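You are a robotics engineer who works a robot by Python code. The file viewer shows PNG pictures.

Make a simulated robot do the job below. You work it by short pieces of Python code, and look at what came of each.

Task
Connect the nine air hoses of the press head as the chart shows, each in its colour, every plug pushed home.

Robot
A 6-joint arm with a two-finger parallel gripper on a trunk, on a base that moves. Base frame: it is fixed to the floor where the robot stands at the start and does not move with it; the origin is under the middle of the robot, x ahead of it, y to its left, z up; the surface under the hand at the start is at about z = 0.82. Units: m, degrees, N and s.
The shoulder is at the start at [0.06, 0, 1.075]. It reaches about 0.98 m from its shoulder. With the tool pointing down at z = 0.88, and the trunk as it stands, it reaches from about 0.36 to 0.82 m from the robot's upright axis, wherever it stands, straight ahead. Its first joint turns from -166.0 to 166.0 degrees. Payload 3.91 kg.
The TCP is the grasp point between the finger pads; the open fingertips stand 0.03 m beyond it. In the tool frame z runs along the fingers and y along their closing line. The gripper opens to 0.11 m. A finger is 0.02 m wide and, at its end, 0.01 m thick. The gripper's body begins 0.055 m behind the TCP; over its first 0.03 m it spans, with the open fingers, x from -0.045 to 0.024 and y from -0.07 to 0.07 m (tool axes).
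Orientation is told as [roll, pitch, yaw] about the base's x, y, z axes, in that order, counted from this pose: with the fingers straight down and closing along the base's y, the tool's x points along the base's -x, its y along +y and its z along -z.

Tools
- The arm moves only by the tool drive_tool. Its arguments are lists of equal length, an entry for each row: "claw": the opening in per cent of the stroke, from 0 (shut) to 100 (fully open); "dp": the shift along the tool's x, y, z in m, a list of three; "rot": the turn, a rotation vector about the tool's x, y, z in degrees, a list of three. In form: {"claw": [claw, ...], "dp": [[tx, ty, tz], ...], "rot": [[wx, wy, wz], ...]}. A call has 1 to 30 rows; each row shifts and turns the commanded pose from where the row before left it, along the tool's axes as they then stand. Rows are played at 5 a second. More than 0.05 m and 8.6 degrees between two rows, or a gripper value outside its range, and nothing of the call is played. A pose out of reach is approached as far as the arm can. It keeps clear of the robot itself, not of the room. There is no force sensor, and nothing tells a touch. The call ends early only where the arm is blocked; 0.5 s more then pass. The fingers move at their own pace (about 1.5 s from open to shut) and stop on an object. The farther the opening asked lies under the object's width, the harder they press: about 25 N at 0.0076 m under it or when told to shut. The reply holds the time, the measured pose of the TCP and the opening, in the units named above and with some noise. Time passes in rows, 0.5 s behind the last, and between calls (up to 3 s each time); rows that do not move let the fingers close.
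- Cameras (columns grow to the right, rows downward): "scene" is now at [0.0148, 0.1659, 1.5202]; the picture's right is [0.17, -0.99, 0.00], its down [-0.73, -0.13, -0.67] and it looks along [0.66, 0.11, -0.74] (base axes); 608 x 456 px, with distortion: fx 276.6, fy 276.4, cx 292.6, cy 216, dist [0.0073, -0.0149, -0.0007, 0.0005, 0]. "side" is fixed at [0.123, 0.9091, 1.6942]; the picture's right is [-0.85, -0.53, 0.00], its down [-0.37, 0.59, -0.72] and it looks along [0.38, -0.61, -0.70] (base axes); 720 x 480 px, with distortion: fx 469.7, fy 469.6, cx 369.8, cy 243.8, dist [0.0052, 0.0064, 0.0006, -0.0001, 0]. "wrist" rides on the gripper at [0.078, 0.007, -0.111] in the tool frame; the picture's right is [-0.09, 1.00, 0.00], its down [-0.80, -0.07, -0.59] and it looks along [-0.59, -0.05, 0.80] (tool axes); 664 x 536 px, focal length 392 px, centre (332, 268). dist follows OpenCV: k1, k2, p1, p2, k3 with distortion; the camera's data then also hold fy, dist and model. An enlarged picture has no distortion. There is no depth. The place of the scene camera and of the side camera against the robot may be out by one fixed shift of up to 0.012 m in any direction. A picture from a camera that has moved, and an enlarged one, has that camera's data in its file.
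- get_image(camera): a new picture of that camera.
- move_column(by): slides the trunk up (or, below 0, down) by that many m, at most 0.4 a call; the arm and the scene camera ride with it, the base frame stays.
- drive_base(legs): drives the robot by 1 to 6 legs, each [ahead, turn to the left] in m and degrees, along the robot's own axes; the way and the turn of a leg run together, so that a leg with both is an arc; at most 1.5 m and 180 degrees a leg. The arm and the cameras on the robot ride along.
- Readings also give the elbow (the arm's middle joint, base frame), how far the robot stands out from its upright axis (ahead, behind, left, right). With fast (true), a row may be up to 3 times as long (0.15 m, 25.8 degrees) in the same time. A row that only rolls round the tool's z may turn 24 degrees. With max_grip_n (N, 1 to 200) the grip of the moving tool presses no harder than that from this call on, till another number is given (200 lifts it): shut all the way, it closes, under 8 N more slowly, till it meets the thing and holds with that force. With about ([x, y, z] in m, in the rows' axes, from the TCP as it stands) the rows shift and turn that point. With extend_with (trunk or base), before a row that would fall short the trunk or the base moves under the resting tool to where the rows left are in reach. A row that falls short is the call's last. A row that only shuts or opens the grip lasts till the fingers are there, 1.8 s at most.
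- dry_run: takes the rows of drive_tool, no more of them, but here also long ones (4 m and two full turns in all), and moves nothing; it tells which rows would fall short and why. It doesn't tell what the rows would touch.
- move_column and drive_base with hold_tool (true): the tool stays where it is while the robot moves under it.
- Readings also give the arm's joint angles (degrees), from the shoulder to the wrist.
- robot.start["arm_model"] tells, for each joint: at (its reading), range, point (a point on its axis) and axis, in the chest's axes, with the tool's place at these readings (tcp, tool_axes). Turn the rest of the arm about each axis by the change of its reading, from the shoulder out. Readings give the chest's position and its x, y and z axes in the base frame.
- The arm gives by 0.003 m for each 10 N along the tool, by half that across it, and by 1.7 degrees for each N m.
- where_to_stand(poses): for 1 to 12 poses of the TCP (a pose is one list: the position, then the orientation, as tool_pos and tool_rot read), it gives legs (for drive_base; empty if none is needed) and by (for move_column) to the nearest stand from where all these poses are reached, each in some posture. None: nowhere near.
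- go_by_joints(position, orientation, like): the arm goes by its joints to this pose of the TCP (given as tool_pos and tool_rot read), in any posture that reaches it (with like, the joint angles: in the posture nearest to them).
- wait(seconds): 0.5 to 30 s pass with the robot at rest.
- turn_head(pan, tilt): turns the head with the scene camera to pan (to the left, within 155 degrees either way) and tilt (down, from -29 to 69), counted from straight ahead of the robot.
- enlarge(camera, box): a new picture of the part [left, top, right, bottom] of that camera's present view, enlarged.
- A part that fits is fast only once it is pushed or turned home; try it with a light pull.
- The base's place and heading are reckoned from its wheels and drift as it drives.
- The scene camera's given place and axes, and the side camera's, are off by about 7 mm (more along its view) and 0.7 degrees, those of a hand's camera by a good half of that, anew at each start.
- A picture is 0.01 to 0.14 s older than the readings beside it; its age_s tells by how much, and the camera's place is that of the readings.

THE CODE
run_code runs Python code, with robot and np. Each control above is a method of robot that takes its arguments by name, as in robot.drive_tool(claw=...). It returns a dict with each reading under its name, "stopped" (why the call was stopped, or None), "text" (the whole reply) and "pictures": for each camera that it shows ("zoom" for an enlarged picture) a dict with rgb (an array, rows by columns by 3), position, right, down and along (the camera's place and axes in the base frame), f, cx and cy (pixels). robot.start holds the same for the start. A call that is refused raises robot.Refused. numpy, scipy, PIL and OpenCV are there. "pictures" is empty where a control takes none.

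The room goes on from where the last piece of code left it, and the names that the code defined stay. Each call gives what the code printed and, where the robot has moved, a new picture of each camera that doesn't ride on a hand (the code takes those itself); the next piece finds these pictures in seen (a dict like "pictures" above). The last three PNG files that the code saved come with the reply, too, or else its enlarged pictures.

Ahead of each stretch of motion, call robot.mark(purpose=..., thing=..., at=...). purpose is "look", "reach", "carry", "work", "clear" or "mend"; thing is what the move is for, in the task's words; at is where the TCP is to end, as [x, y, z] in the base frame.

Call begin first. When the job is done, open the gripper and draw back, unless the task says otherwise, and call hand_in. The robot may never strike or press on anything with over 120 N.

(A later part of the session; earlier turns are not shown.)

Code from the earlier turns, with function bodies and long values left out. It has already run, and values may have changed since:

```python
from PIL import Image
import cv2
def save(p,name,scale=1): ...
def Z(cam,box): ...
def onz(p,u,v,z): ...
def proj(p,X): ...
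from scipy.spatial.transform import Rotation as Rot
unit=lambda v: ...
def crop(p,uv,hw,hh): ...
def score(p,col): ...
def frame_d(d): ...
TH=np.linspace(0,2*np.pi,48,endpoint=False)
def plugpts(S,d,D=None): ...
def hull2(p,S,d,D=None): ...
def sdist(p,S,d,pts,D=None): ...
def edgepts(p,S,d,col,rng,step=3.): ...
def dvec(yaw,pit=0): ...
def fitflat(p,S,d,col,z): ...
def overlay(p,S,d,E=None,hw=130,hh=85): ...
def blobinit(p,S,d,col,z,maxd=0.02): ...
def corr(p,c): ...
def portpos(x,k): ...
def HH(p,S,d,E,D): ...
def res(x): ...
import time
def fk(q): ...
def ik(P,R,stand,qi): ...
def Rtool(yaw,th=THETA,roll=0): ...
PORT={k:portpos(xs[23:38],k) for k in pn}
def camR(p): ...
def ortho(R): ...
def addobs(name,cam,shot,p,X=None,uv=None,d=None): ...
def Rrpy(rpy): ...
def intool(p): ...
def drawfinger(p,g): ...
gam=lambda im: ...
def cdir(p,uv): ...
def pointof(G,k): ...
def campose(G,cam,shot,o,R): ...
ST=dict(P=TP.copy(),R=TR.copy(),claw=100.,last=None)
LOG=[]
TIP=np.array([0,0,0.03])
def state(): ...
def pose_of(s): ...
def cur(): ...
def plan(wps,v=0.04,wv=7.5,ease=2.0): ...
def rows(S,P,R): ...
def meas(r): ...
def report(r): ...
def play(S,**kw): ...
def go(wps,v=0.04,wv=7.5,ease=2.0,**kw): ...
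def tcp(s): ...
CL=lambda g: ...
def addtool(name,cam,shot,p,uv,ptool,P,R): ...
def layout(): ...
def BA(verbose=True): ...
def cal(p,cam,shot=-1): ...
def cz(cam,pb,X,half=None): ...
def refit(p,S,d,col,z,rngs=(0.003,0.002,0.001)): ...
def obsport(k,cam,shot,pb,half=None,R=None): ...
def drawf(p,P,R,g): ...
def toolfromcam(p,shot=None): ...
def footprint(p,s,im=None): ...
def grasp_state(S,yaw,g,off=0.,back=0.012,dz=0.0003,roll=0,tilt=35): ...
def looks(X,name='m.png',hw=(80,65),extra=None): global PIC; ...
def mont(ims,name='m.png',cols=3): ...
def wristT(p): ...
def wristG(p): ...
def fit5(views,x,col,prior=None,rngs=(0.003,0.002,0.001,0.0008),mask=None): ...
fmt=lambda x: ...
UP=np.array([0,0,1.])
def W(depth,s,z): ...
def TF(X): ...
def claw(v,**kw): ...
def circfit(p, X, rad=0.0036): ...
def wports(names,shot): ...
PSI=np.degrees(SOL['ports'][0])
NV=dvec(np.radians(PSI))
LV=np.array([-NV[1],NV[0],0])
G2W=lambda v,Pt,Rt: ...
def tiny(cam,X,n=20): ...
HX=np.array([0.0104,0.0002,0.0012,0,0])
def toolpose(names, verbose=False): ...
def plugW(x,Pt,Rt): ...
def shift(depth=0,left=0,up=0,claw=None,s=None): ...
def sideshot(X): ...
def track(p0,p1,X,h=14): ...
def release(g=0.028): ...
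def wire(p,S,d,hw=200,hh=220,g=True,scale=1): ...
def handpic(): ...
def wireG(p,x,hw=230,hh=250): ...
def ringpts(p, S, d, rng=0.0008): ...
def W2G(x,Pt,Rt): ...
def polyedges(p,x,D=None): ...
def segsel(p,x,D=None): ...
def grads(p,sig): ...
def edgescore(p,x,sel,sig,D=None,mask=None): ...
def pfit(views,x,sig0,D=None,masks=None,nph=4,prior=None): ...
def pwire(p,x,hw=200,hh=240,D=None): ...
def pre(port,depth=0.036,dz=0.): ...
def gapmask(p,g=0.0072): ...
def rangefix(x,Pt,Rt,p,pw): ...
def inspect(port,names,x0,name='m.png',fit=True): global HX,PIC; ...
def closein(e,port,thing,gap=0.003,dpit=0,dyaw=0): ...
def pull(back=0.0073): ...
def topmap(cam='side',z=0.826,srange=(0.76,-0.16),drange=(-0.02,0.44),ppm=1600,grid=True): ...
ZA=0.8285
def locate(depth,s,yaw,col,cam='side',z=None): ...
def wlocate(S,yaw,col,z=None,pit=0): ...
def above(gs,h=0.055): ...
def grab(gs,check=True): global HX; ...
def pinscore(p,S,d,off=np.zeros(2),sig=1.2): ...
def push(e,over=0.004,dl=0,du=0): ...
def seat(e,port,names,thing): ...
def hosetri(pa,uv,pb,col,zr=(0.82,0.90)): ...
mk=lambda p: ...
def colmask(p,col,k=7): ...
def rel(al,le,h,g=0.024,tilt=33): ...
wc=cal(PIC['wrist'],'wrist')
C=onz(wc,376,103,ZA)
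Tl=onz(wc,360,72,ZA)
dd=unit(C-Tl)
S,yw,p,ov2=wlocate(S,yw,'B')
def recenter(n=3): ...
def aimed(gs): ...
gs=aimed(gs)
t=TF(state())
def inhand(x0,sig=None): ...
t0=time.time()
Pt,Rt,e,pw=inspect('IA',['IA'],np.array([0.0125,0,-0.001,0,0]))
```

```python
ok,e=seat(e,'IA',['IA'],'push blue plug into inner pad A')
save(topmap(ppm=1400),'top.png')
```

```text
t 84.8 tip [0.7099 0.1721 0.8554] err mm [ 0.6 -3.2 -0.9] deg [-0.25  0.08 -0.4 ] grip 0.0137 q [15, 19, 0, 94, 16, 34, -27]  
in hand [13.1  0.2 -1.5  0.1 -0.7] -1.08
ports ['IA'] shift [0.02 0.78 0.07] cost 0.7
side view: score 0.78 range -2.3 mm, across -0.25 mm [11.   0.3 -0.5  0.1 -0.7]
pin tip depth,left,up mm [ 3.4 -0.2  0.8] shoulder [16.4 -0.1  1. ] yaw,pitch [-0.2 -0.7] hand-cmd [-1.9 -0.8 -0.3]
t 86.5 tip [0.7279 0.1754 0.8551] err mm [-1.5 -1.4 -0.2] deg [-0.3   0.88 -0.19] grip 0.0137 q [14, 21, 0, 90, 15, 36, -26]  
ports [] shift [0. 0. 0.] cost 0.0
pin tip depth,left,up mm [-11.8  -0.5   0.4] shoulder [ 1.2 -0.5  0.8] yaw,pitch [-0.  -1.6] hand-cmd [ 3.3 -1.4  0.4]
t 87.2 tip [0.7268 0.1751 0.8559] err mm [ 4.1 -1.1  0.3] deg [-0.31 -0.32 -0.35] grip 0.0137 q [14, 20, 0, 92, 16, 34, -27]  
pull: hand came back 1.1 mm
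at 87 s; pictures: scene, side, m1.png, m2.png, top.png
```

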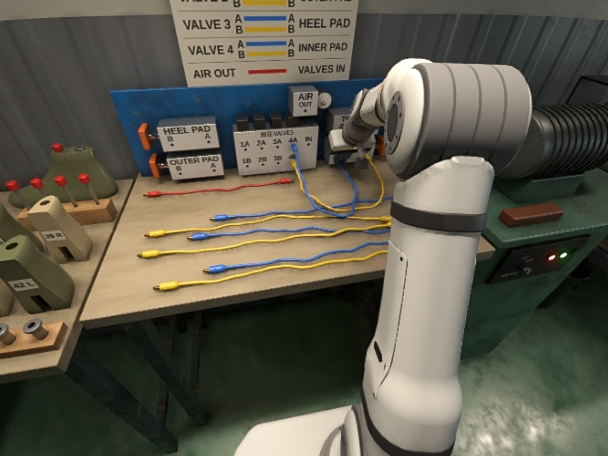

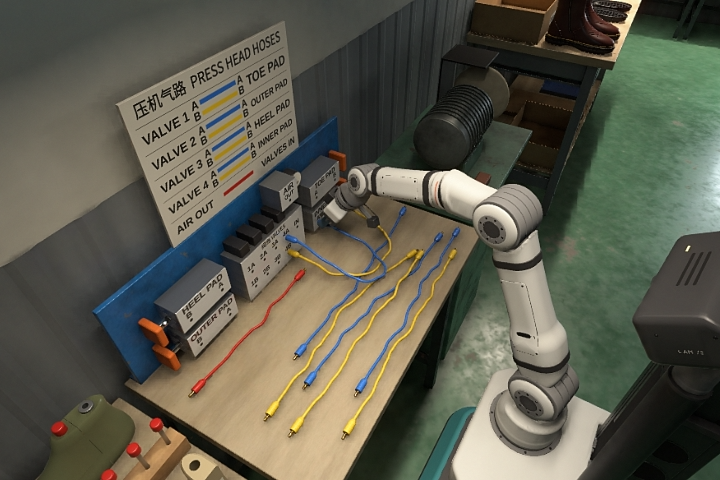

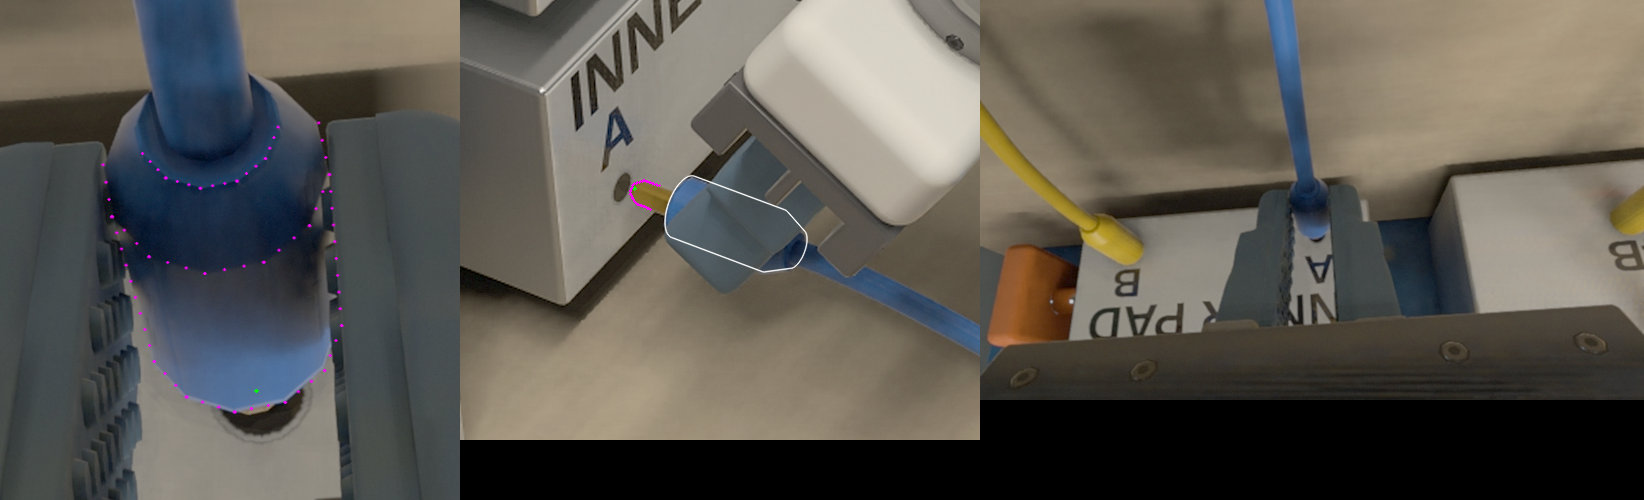

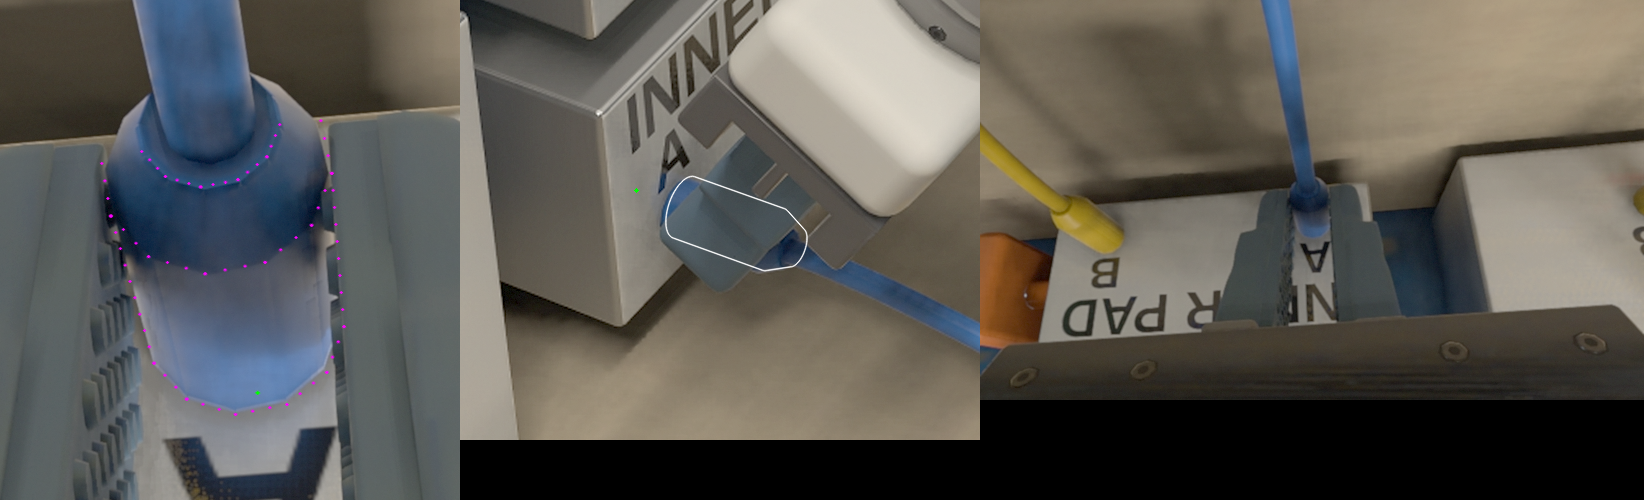

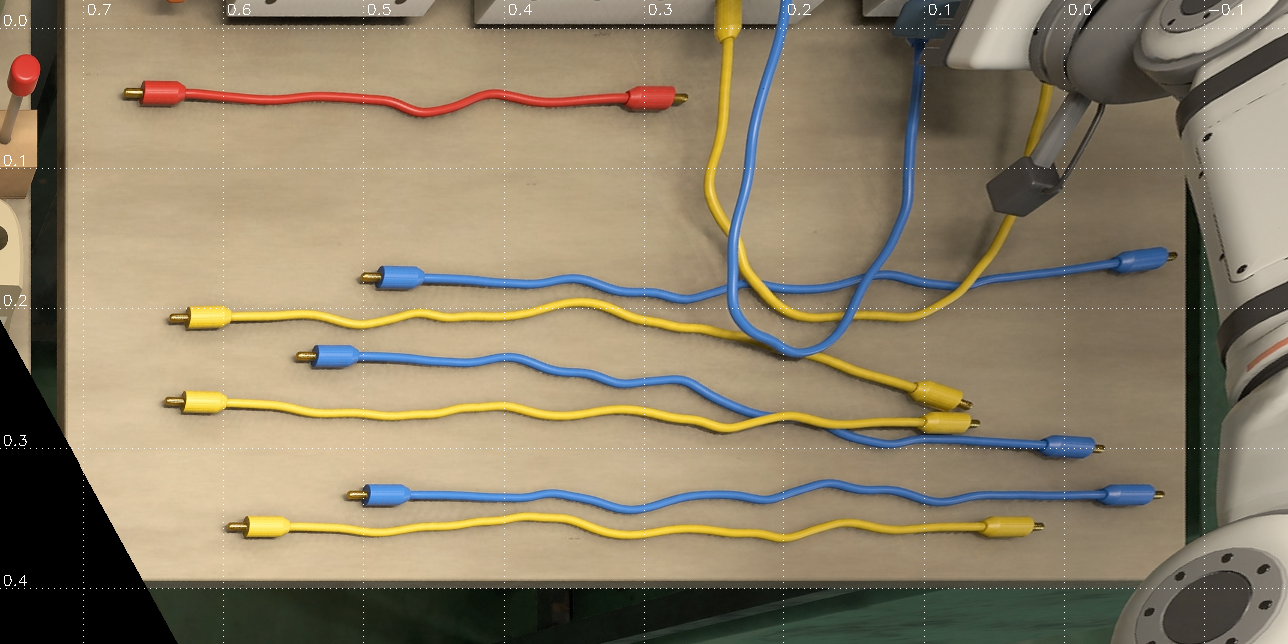

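```python
def checkplug(port,col,cam='side',ret=False):
    pb=robot.get_image(camera=cam)['pictures'][cam];H,Wd=pb['rgb'].shape[:2];p=cz(cam,pb,PORT[port]-0.012*NV)
    def sc_(t,ph,a_=0,b_=0):
        y=np.r_[PORT[port]-t*NV+a_*LV+b_*UP,np.radians(PSI),0,ph];return edgescore(p,y,segsel(p,y),1.0),y
    best=max((sc_(t,ph,0,b_)+(t,b_) for t in np.arange(-0.002,0.008,0.0002) for ph in(0,0.26) for b_ in(-0.0004,0,0.0004)),key=lambda c:c[0])
    print(port,'gap at shoulder %.1f mm (score %.2f)'%(best[2]*1000,best[0]))
    im=pwire(p,best[1],90,60).resize((360,240),Image.LANCZOS);return im
def leave(port,col):
    robot.mark(purpose='clear',thing=col+' plug in '+port,at=tcp(shift(0.04,0,0.06)));release()
S,yw,p,f=locate(0.207,0.61,94,'Y');gs=grasp_state(S,yw,0.026)
leave('inner pad A','blue');recenter(1)
robot.mark(purpose='reach',thing='second yellow hose, first plug',at=tcp(gs));c=CL(0.026)
r=go([shift(0.012,0,0.025),shift(0.045,0.005,0.08),[*W(0.13,0.27,0.975),30,35,0,c],[*W(0.19,0.50,0.935),75,35,0,c],above(gs)],v=0.045)
S,yw,p,ov2=wlocate(S,yw,'Y');gs=grasp_state(S,yw,0.026,back=0.0125,dz=-0.0003)
mont([footprint(p,gs),ov2]+[checkplug(k,c_) for k,c_ in(('IA','B'),('IB','Y'),('4A','B'),('4B','Y'))],cols=3)
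```

```text
located [0.2074 0.6275 0.8285] 94.7
t 87.9 tip [0.7242 0.1734 0.8564] err mm [-0.3 -3.   0.9] deg [-0.25 -0.02 -0.3 ] grip 0.0279 q [14, 21, 0, 91, 16, 35, -26]  
t 91.7 tip [0.5006 0.6523 0.8818] err mm [-0.8  3.8 -2. ] deg [-0.09 -0.17 -0.22] grip 0.0265 q [-26, 15, 0, 95, 37, 60, -83]  
wrist: moved by [ 0.2 -0.7 -0.3] yaw 95.1 -1.94 | free fit z 0.8270 pitch 0.0 -2.04
hand-cmd [ 1.1  3.2 -2.1]
IA gap at shoulder -0.4 mm (score 2.61)
IB gap at shoulder -0.2 mm (score 2.56)
4A gap at shoulder 0.0 mm (score 2.59)
4B gap at shoulder -0.4 mm (score 2.60)
at 92 s; pictures: scene, side, m.png
```

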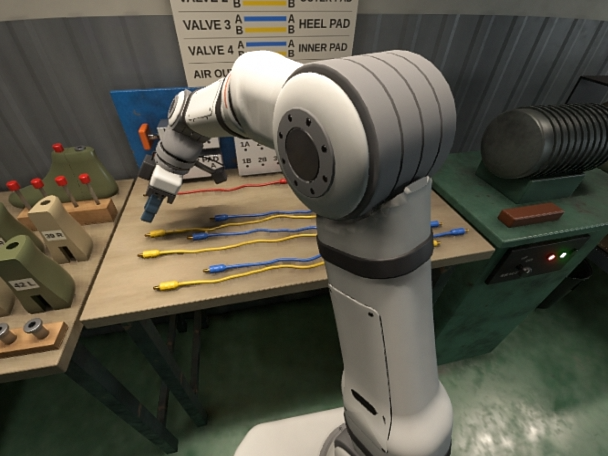

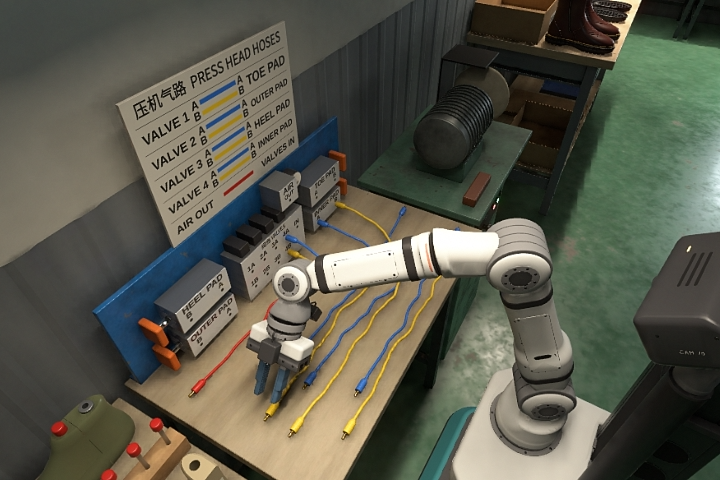

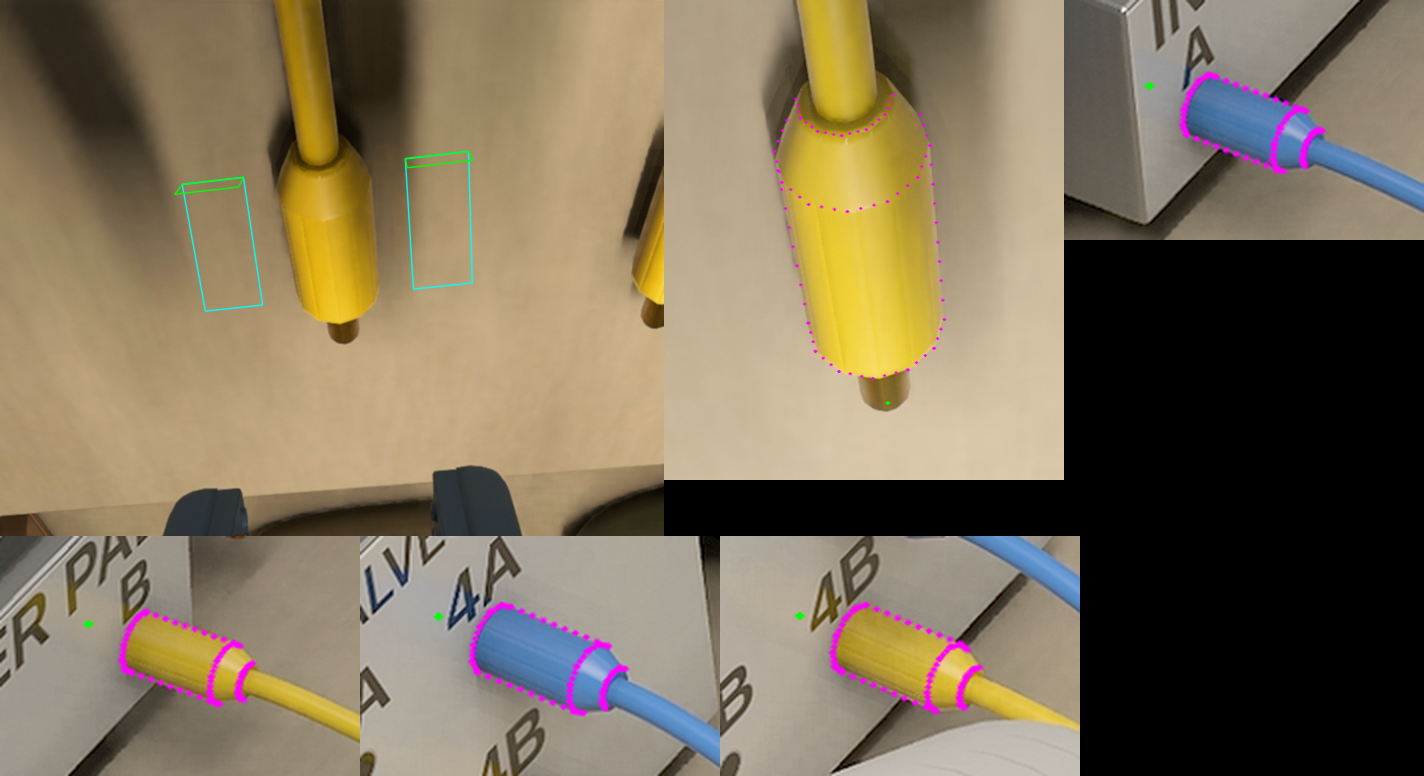

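```python
ST['P']=ST['P']+np.array([0.0002,0.0028,-0.0012])
gs=aimed(gs);im=grab(gs)
robot.mark(purpose='carry',thing='yellow hose plug to valve 1B',at=tcp(pre('1B')))
t=TF(state())
r=go([[*W(t[0],t[1]-0.003,0.865),yw,35,0,0],[*W(0.205,0.55,0.925),75,35,0,0],[*W(0.17,0.455,0.925),35,35,0,0],[*W(0.115,0.402,0.885),8,35,0,0],pre('1B',0.075,0.004),pre('1B',0.055),pre('1B',0.035)],v=0.032)
Pt,Rt,e,pw=inspect('1B',['1B','2B','3B','OA','OB','2A','3A'],HX)
```

```text
aim offset [ 0.9  0.4 -0.9]
t 93.0 tip [0.5036 0.6458 0.8275] err mm [ 2.8 -1.2 -0.4] deg [-0.1  -0.01 -0.25] grip 0.0265 q [-25, 17, 0, 101, 40, 55, -90]  
t 93.8 tip [0.5038 0.6459 0.8272] err mm [ 3.  -1.1 -0.7] deg [-0.1  -0.01 -0.25] grip 0.0136 q [-25, 18, 0, 101, 40, 55, -90]  
in hand [12.6  0.1  1.5  0.5 -0.6] -0.97
t 98.1 tip [0.6895 0.4385 0.857 ] err mm [ 2.5 -2.6 -1.7] deg [-0.08 -0.1  -0.08] grip 0.0135 q [-15, 17, 0, 97, -14, 33, 23]  
in hand [14.2  0.2  0.8  0.1 -0.2] -1.18
ports ['1B', '2B', '3B', 'OA'] shift [-0.41 -0.68  1.47] cost 2.8
side view: score 0.48 range +1.0 mm, across +0.25 mm [15.2  0.1  0.4  0.1 -0.2]
pin tip depth,left,up mm [ 4.3 -2.8 -0.5] shoulder [17.3 -2.9 -0.5] yaw,pitch [ 0.1 -0. ] hand-cmd [-2.6 -2.9 -0.9]
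at 98 s; pictures: scene, side, m.png
```

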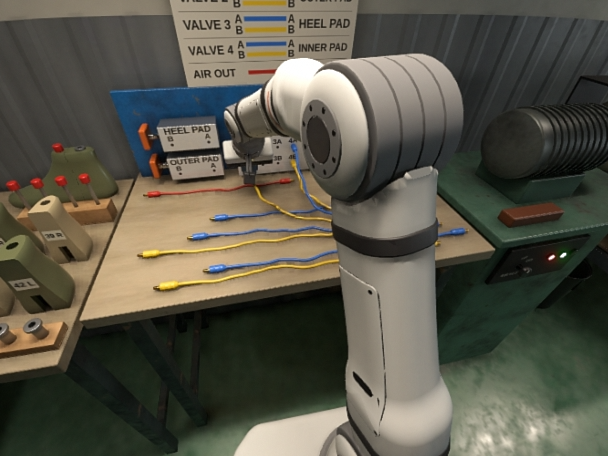

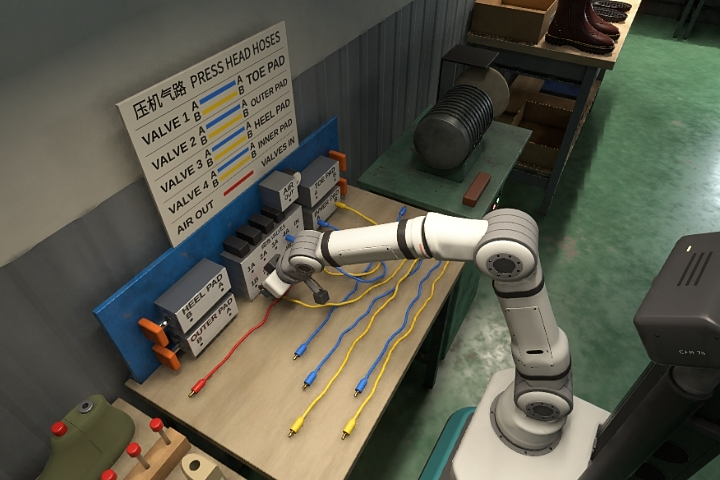

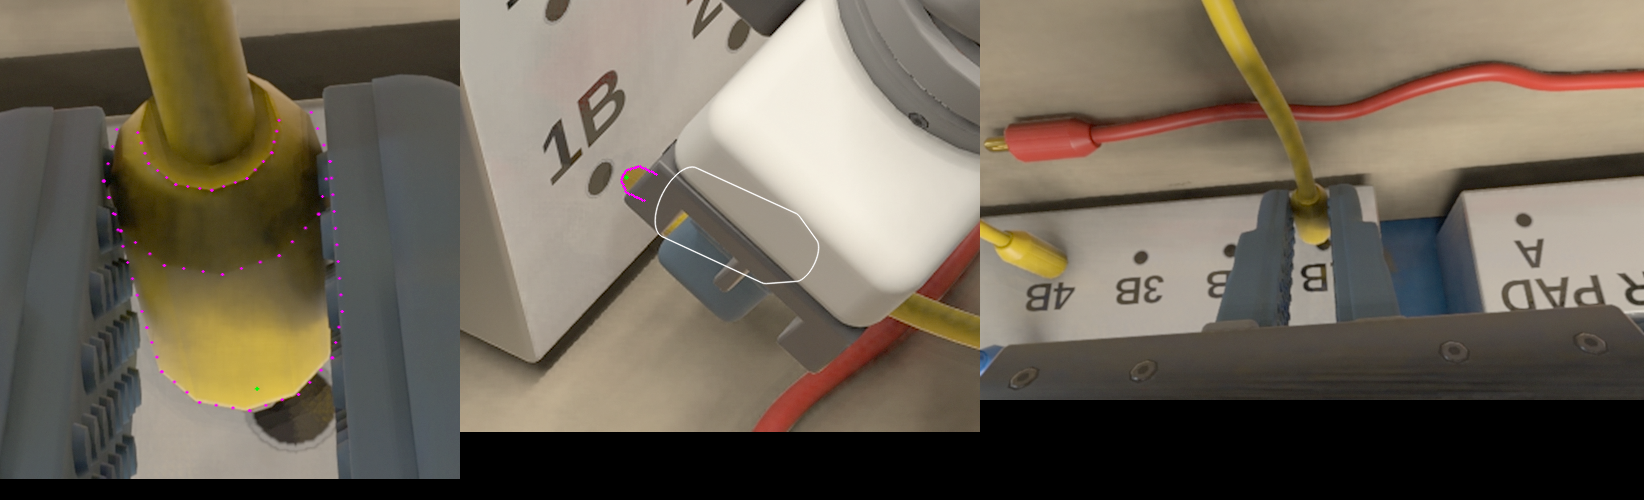

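```python
ok,e=seat(e,'1B',['1B','2B','3B','OA'],'push yellow plug into valve 1B')
save(topmap(ppm=1400),'top.png')
```

```text
t 98.6 tip [0.6901 0.4416 0.858 ] err mm [ 2.5 -2.4 -1.2] deg [-0.08 -0.1  -0.08] grip 0.0135 q [-16, 17, 0, 96, -14, 33, 23]  
in hand [15.7  0.1  0.3  0.2  0.2] -1.21
ports ['1B', '2B', '3B', 'OA'] shift [-0.7  -0.47  1.72] cost 4.4
side view: score 0.40 range -0.8 mm, across +0.50 mm [15.   0.1  0.7  0.2  0.2]
pin tip depth,left,up mm [3.8 0.8 0.8] shoulder [16.8  0.8  0.7] yaw,pitch [0.1 0.3] hand-cmd [-2.5 -2.2 -0.4]
t 100.5 tip [0.7058 0.4436 0.8575] err mm [-2.3 -0.8 -0.6] deg [-0.28  0.58 -0.09] grip 0.0136 q [-15, 20, 0, 92, -13, 35, 22]  
ports ['2B', '3B', 'OA'] shift [0.73 0.4  0.63] cost 1.9
pin tip depth,left,up mm [-11.3   0.3   0.3] shoulder [1.7 0.3 0.4] yaw,pitch [ 0.  -0.4] hand-cmd [ 3.2 -1.9  0.2]
NOT HOME
at 101 s; pictures: scene, side, m1.png, m2.png, top.png
```

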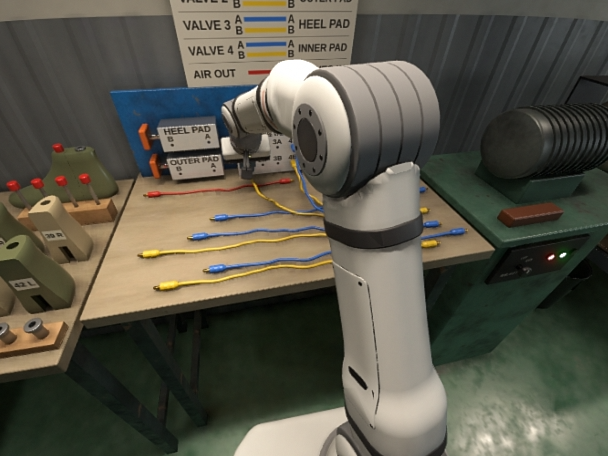

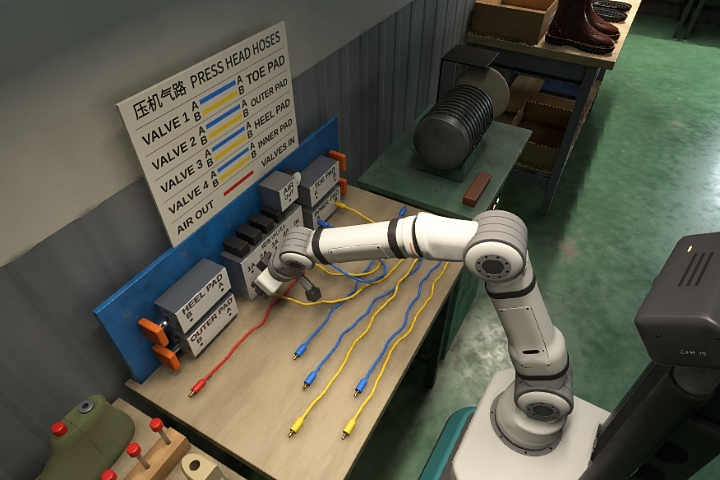

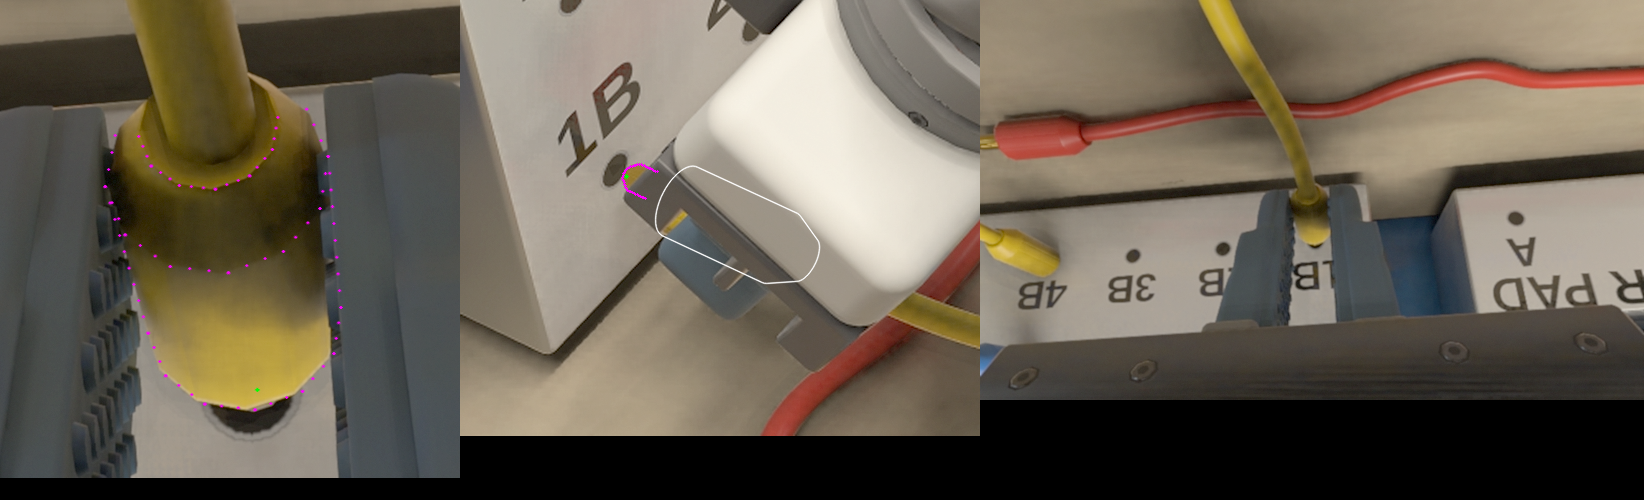

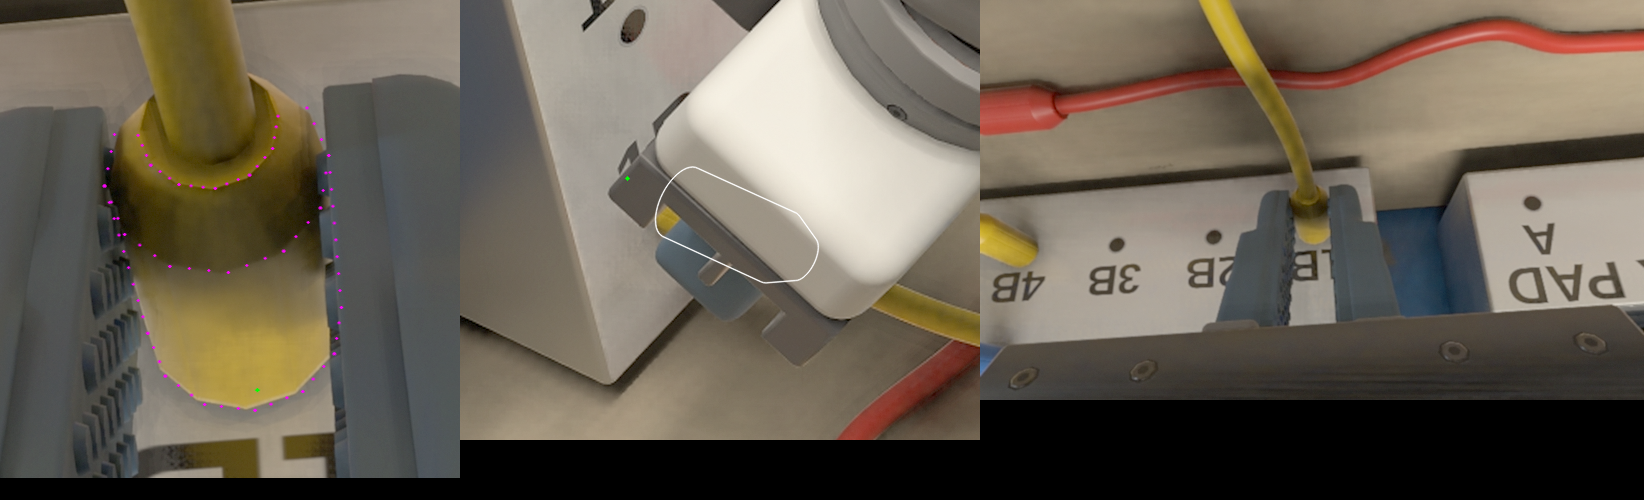

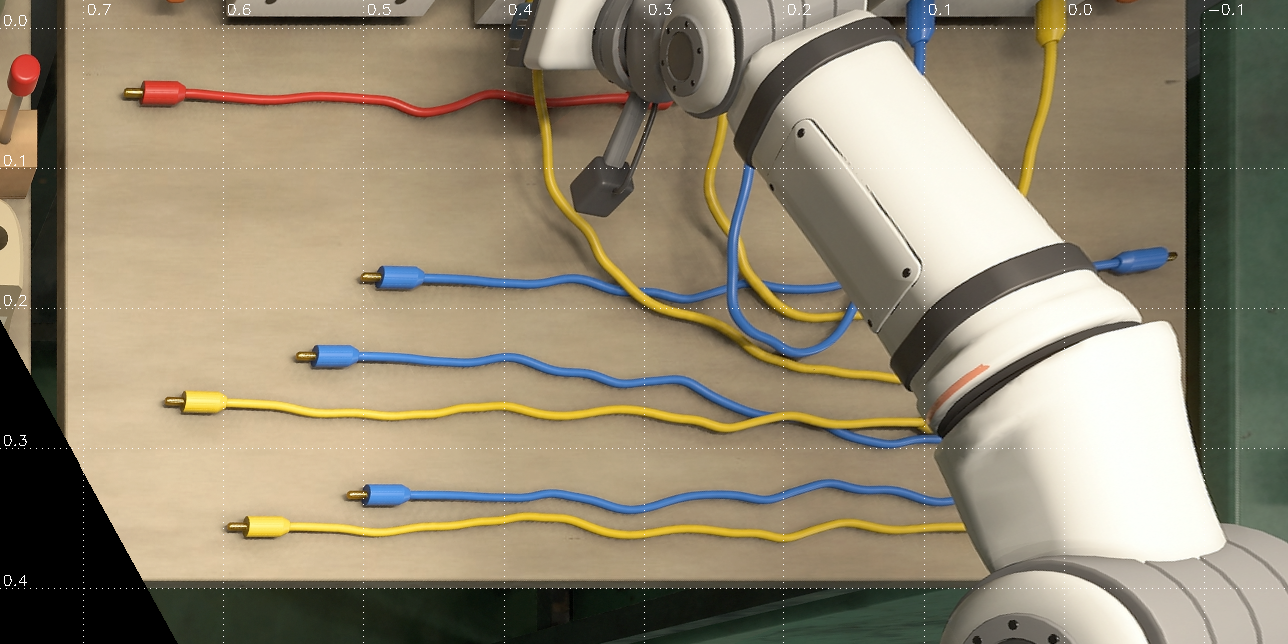

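```python
X4=state()+0.016*LV-0.002*UP
pA=sideshot(X4);s=shift(-0.0015);play([s]);pB=sideshot(X4);print('moved out by mm',track(pA,pB,X4,10))
pull(0.0092);pC=sideshot(X4);print('moved out by mm',track(pA,pC,X4,10))
save(topmap('scene',srange=(0.3,-0.14),drange=(0.1,0.42),ppm=1400),'top.png')
```

```text
t 101.2 tip [0.7071 0.4426 0.8572] err mm [-2.5 -1.9 -0.9] deg [-0.28  0.58 -0.09] grip 0.0136 q [-15, 20, 0, 92, -13, 35, 22]  
moved out by mm (-0.01, array([-0.25,  0.5 ]), 0.99)
t 102.0 tip [0.7047 0.4442 0.8577] err mm [ 3.8  0.2 -0.8] deg [-0.21 -0.61 -0.1 ] grip 0.0136 q [-15, 19, 0, 94, -14, 33, 23]  
pull: hand came back 2.3 mm
moved out by mm (0.0, array([0., 0.]), 0.99)
at 102 s; pictures: scene, side, top.png
```

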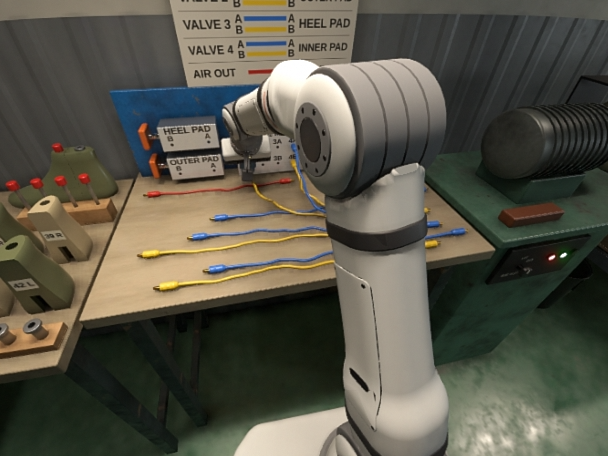

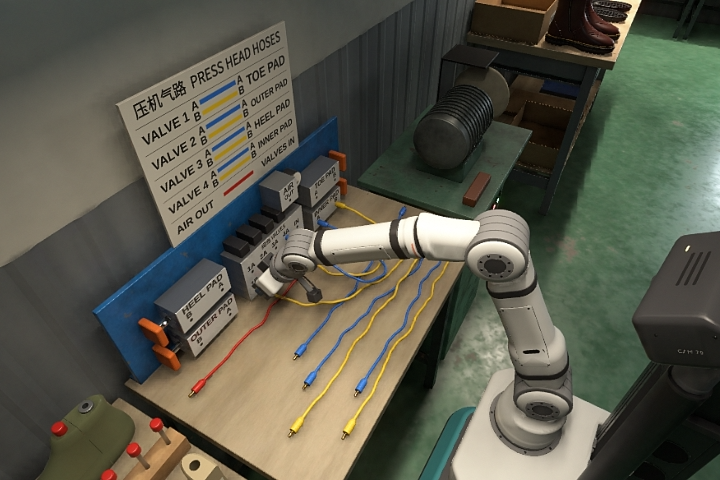

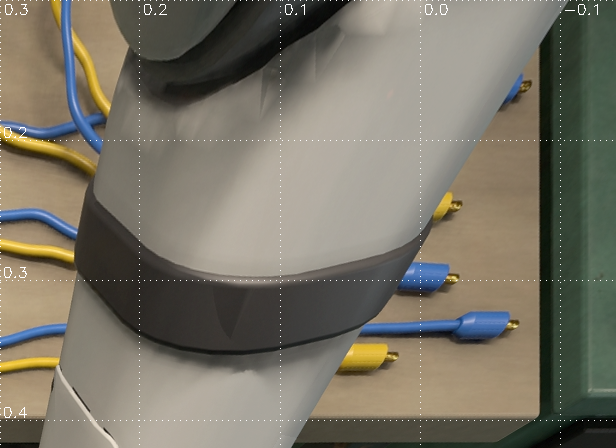

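```python
def pull(back=0.0075,X=None):
    X=state()+0.016*LV-0.002*UP if X is None else X
    p0=sideshot(X);s=shift(back);r=play([(cur()+s)/2,s]);t=track(p0,sideshot(X),X,10);print('pull: fingers came back (mm, px, match)',t);return t[0]
def seat(e,port,names,thing,near=False):
    if not near:
        closein(e,port,thing,gap=0.0035)
        Pt,Rt,e,pw=inspect(port,names,HX,name='m1.png')
    else: robot.mark(purpose='work',thing=thing,at=tcp(shift(-e[0]-0.013)))
    if max(abs(e[1]),abs(e[2]))>0.0018 or not 0.001<e[0]<0.008: print('NOT LINED UP');return False,e
    push(e,over=0.0045)
    Pt,Rt,e,pw=inspect(port,[n for n in names if n!=port],HX,fit=False,name='m2.png')
    if e[0]>-0.0105: print('NOT HOME');return False,e
    pull(0.008);return True,e
ST['P']=ST['P']+np.array([0.0017,-0.0012,-0.0005])
leave('valve 1B','yellow')
end=[*W(0.247,-0.005,0.884),-84,35,0,CL(0.026)];c=CL(0.026)
robot.mark(purpose='reach',thing='second yellow hose, second plug',at=tcp([*W(0.247,-0.005,0.8285),-84,35,0]))
r=go([shift(0.012,0,0.025),shift(0.05,-0.005,0.085),[*W(0.16,0.27,0.97),-25,35,0,c],[*W(0.235,0.07,0.93),-70,35,0,c],end],v=0.045)
S,yw,p,f=locate(0.247,-0.005,-84,'Y')
S,yw,p,ov2=wlocate(S,yw,'Y');gs=grasp_state(S,yw,0.026,back=0.0125,dz=-0.0003)
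mont([footprint(p,gs),ov2,checkplug('1B','Y'),topmap(srange=(0.5,-0.1),drange=(0.0,0.38),ppm=1500)],cols=3)
```

```text
t 102.7 tip [0.7031 0.4426 0.8578] err mm [-1.3 -0.4 -0.1] deg [-0.08 -0.1  -0.08] grip 0.0282 q [-15, 19, 0, 94, -14, 34, 22]  
t 106.6 tip [0.4973 0.0243 0.8889] err mm [-3.4 -2.4  4.9] deg [-0.01  0.08 -0.16] grip 0.0263 q [19, 6, 0, 106, -38, 59, 85]  
located [ 0.25   -0.0136  0.8285] -83.8
wrist: moved by [ 0.6 -0.6 -0.4] yaw -84.2 -1.73 | free fit z 0.8264 pitch -0.7 -1.88
hand-cmd [-2.2 -2.1  4.9]
1B gap at shoulder 1.8 mm (score 2.58)
at 107 s; pictures: scene, side, m.png
```

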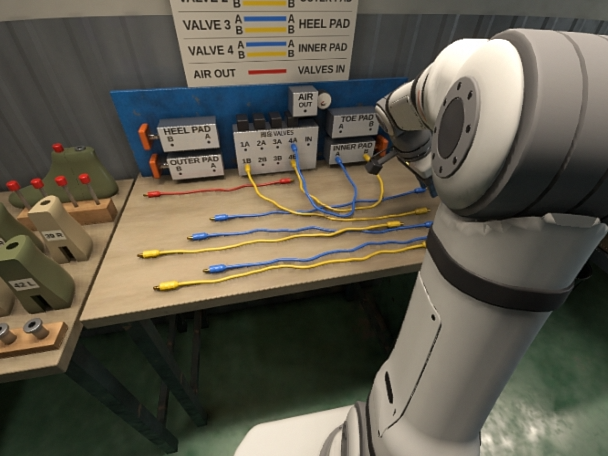

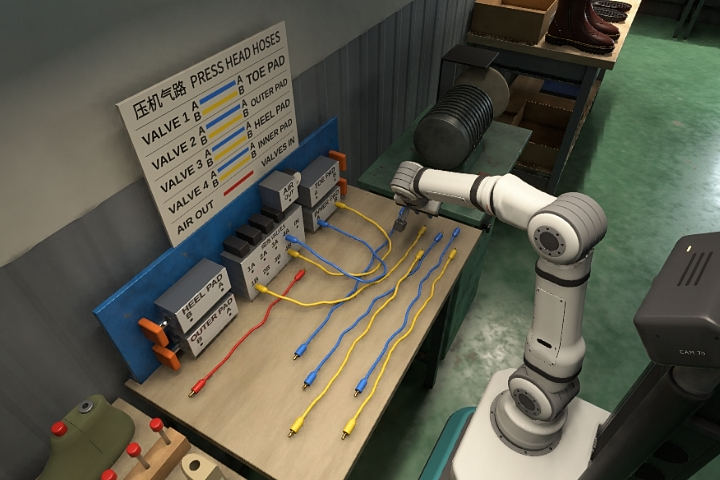

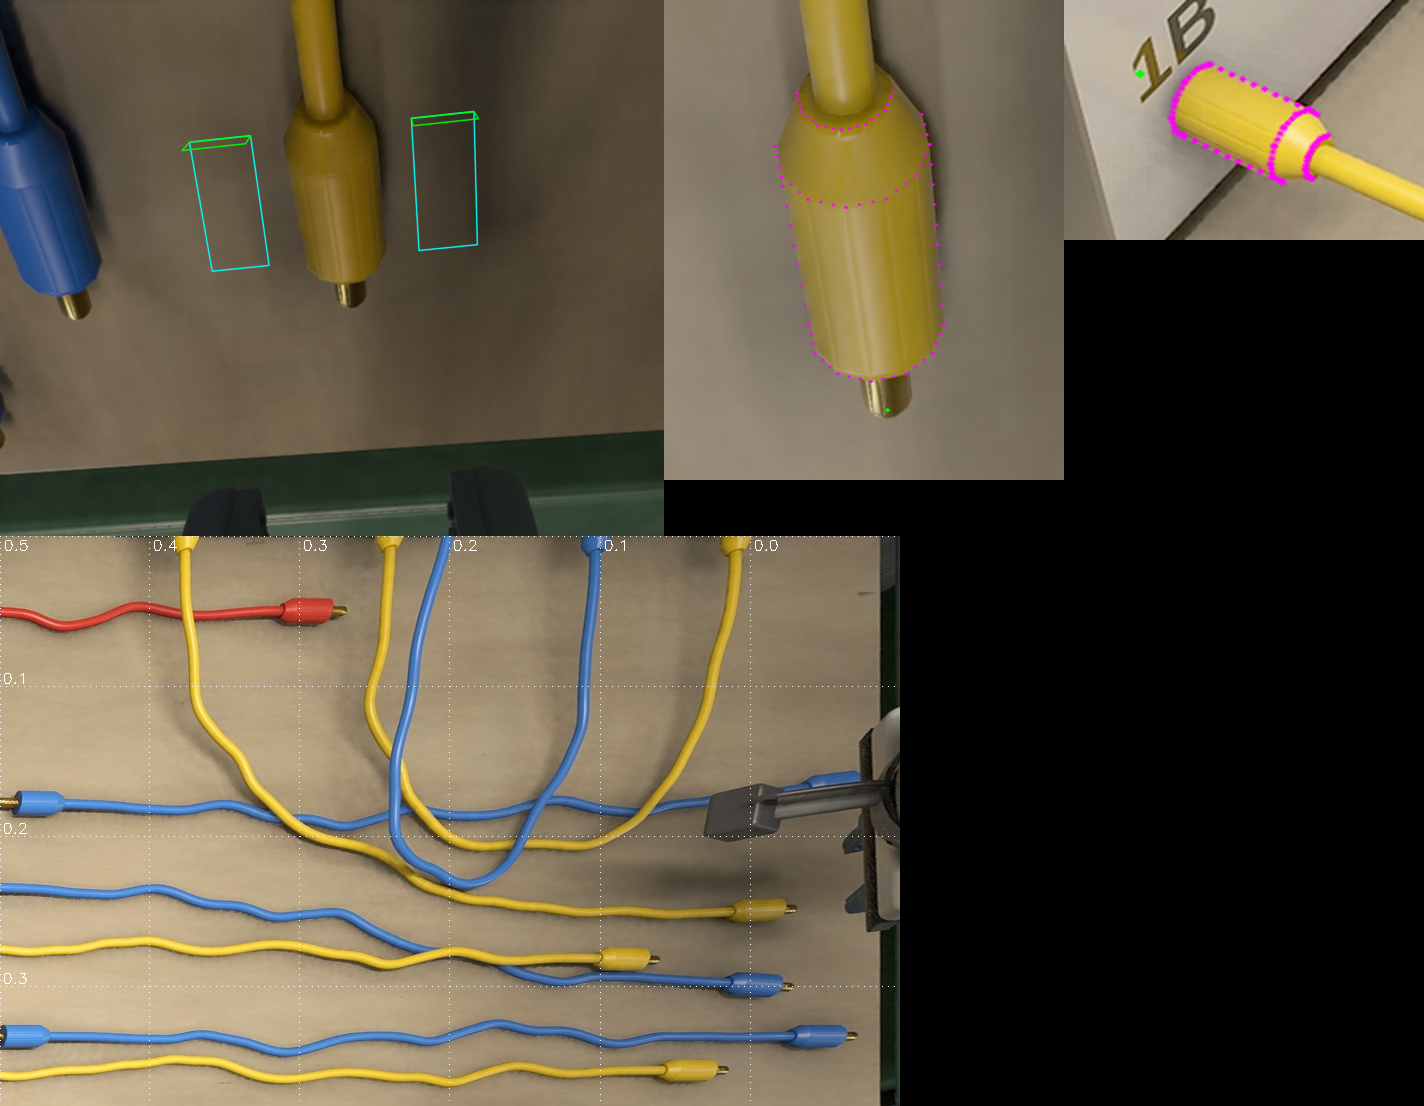

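```python
pb=robot.get_image(camera='wrist')['pictures']['wrist'];Pt,Rt=toolfromcam(pb);print((Pt+Rt@TIP-state())*1000,ST['last']['chest position'])
print(np.round(np.mean([l_[2] for l_ in LOG[-30:]],0),2))
ims=[]
for k in('1B','4B','4A','IA'):
    sd_=robot.get_image(camera='side')['pictures']['side'];p=cz('side',sd_,PORT[k]-0.012*NV,(24,16))
    im=p['rgb'].copy()
    q=proj(p,PORT[k]+0.0075*(np.outer(np.cos(TH),LV)+np.outer(np.sin(TH),UP)))
    for t in q: cv2.circle(im,tuple(int(v) for v in np.round(t*16)),14,(255,0,255),-1,cv2.LINE_AA,4)
    ims.append(crop({'rgb':im},proj(p,PORT[k]-0.012*NV),230,160))
mont(ims,cols=4)
```

```text
[-2.1885 -2.0903  4.872 ] [0.0089, 0.2834, 0.7912]
[-0.18  0.02 -0.13]
at 107 s; pictures: m.png
```

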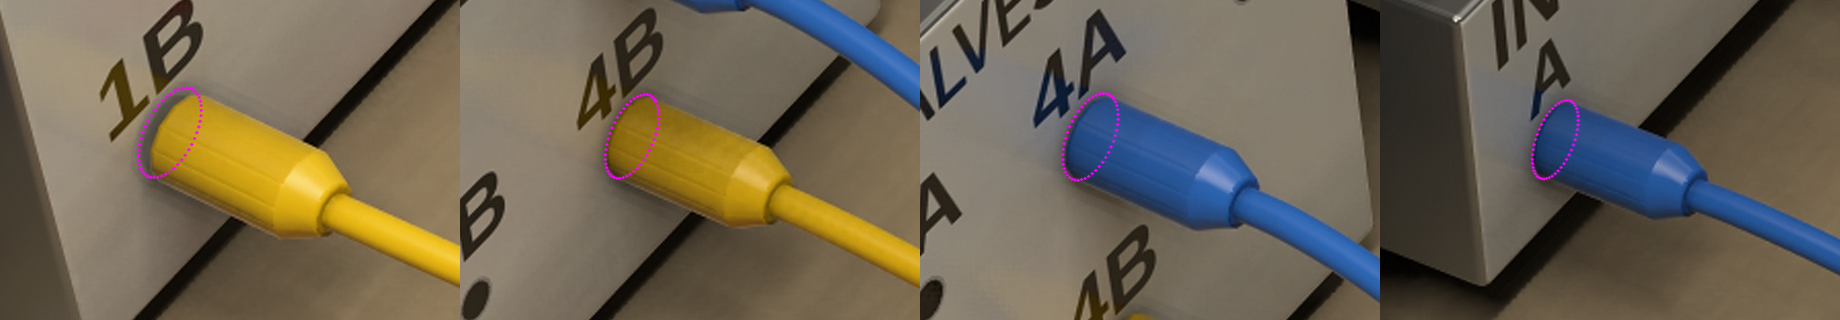

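```python
ST['P']=ST['P']+np.array([-0.0025,-0.002,0.004]);ST['R']=Rot.from_rotvec(np.radians([-0.18,0.02,-0.13])).as_matrix()@ST['R']
gs=aimed(gs);im=grab(gs)
if not(-0.0025<HX[2]<0.004 and ST['last']['grip_width']>0.012): raise RuntimeError('grip')
robot.mark(purpose='carry',thing='yellow hose plug to toe pad B',at=tcp(pre('TB')))
t=TF(state())
r=go([[*W(t[0]+0.003,t[1],0.865),yw,35,0,0],[*W(0.265,0.005,0.945),-68,35,0,0],[*W(0.215,0.025,0.99),-35,35,0,0],[*W(0.125,0.038,0.962),-2,35,0,0],pre('TB',0.075,0.003),pre('TB',0.055),pre('TB',0.037)],v=0.032)
Pt,Rt,e,pw=inspect('TB',['TB','TA'],HX)
```

```text
aim offset [ 0.4 -0.   0.8]
t 107.9 tip [0.4968 0.0324 0.8255] err mm [-0.6  2.6 -2.4] deg [-0.1  -0.01  0.16] grip 0.0262 q [18, 8, 0, 114, -43, 52, 93]  
t 108.7 tip [0.497  0.0325 0.8255] err mm [-0.4  2.7 -2.4] deg [-0.1  -0.01  0.16] grip 0.0139 q [18, 8, 0, 114, -42, 52, 93]  
in hand [11.8  0.2  2.8  0.3 -1.1] -0.87
t 112.8 tip [0.7074 0.0879 0.9346] err mm [-0.2  2.9 -3.7] deg [ 0.18 -0.29 -0.11] grip 0.0139 q [24, 20, 0, 80, 20, 49, -35]  
in hand [12.5  0.1  2.6  0.2 -0.5] -0.85
ports ['TB', 'TA'] shift [-1.68  1.52  0.53] cost 4.8
side view: score 0.42 range +2.8 mm, across +0.50 mm [15.  -0.   1.4  0.2 -0.5]
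pin tip depth,left,up mm [10.3  3.3 -1.3] shoulder [23.3  3.3 -1.3] yaw,pitch [ 0.2 -0.3] hand-cmd [ 1.3  3.4 -2.7]
at 113 s; pictures: scene, side, m.png
```

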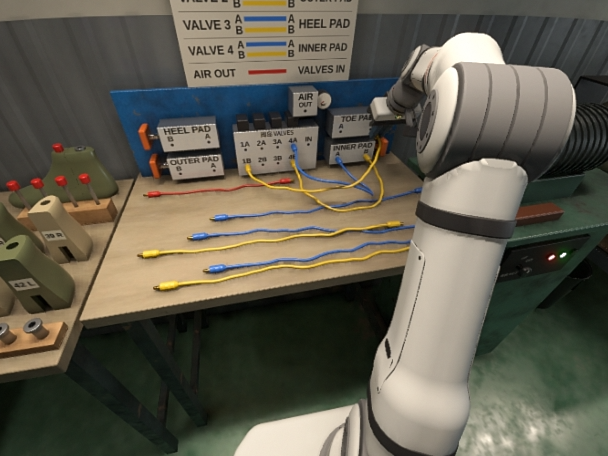

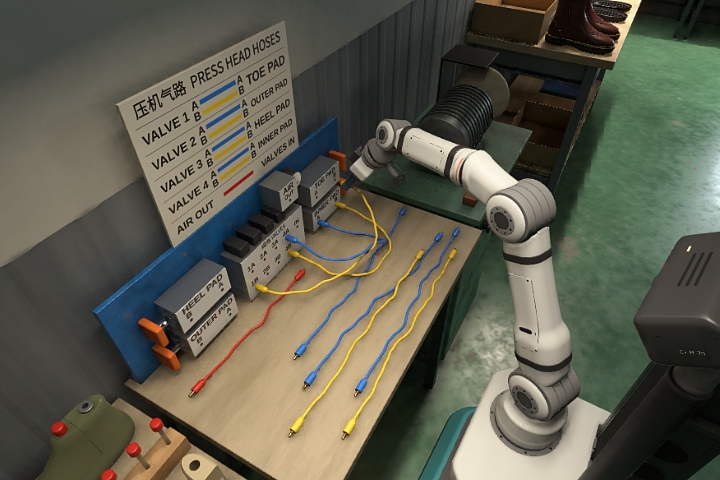

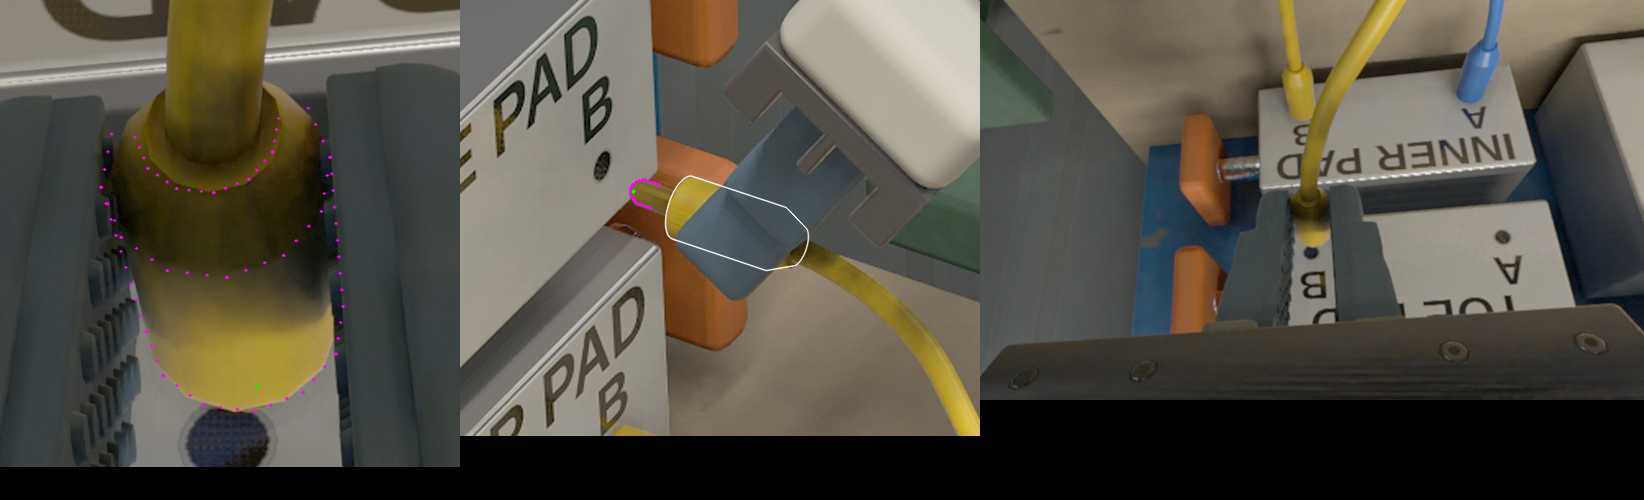

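```python
ST['P']=ST['P']+np.array([-0.0005,0.0028,-0.0028])
ok,e=seat(e,'TB',['TB','TA'],'push yellow plug into toe pad B')
save(Z('side',[240,170,420,310]),'z1.png',1.6)
```

```text
t 113.8 tip [0.714  0.0845 0.9359] err mm [ 0.  -0.4 -0.9] deg [ 0.16  0.01 -0.11] grip 0.0139 q [24, 21, 0, 78, 19, 50, -34]  
in hand [15.3  0.2  1.6 -0.   0.4] -1.06
ports ['TB', 'TA'] shift [-0.86 -0.72  0.84] cost 2.9
side view: score 0.81 range -1.1 mm, across +0.00 mm [14.3  0.2  2.1 -0.   0.4]
pin tip depth,left,up mm [3.8 0.7 0.8] shoulder [16.8  0.7  0.6] yaw,pitch [-0.1  0.7] hand-cmd [ 0.5  1.1 -0. ]
t 115.5 tip [0.7293 0.0852 0.9365] err mm [-5.7 -0.5  0.7] deg [0.28 0.72 0.2 ] grip 0.0139 q [23, 24, 0, 73, 18, 52, -32]  
ports ['TA'] shift [-0.2   2.09  0.48] cost 3.1
pin tip depth,left,up mm [-13.8   1.2  -0.3] shoulder [-0.8  1.2 -0.2] yaw,pitch [ 0.2 -0.3] hand-cmd [4.2 2.2 0.2]
t 116.1 tip [0.7292 0.0852 0.9363] err mm [2.1 0.1 0.4] deg [0.23 0.31 0.15] grip 0.0139 q [23, 24, 0, 74, 18, 52, -33]  
pull: fingers came back (mm, px, match) (-0.08, array([-0.25,  0.25]), 1.0)
at 116 s; pictures: scene, side, m1.png, m2.png, z1.png
```

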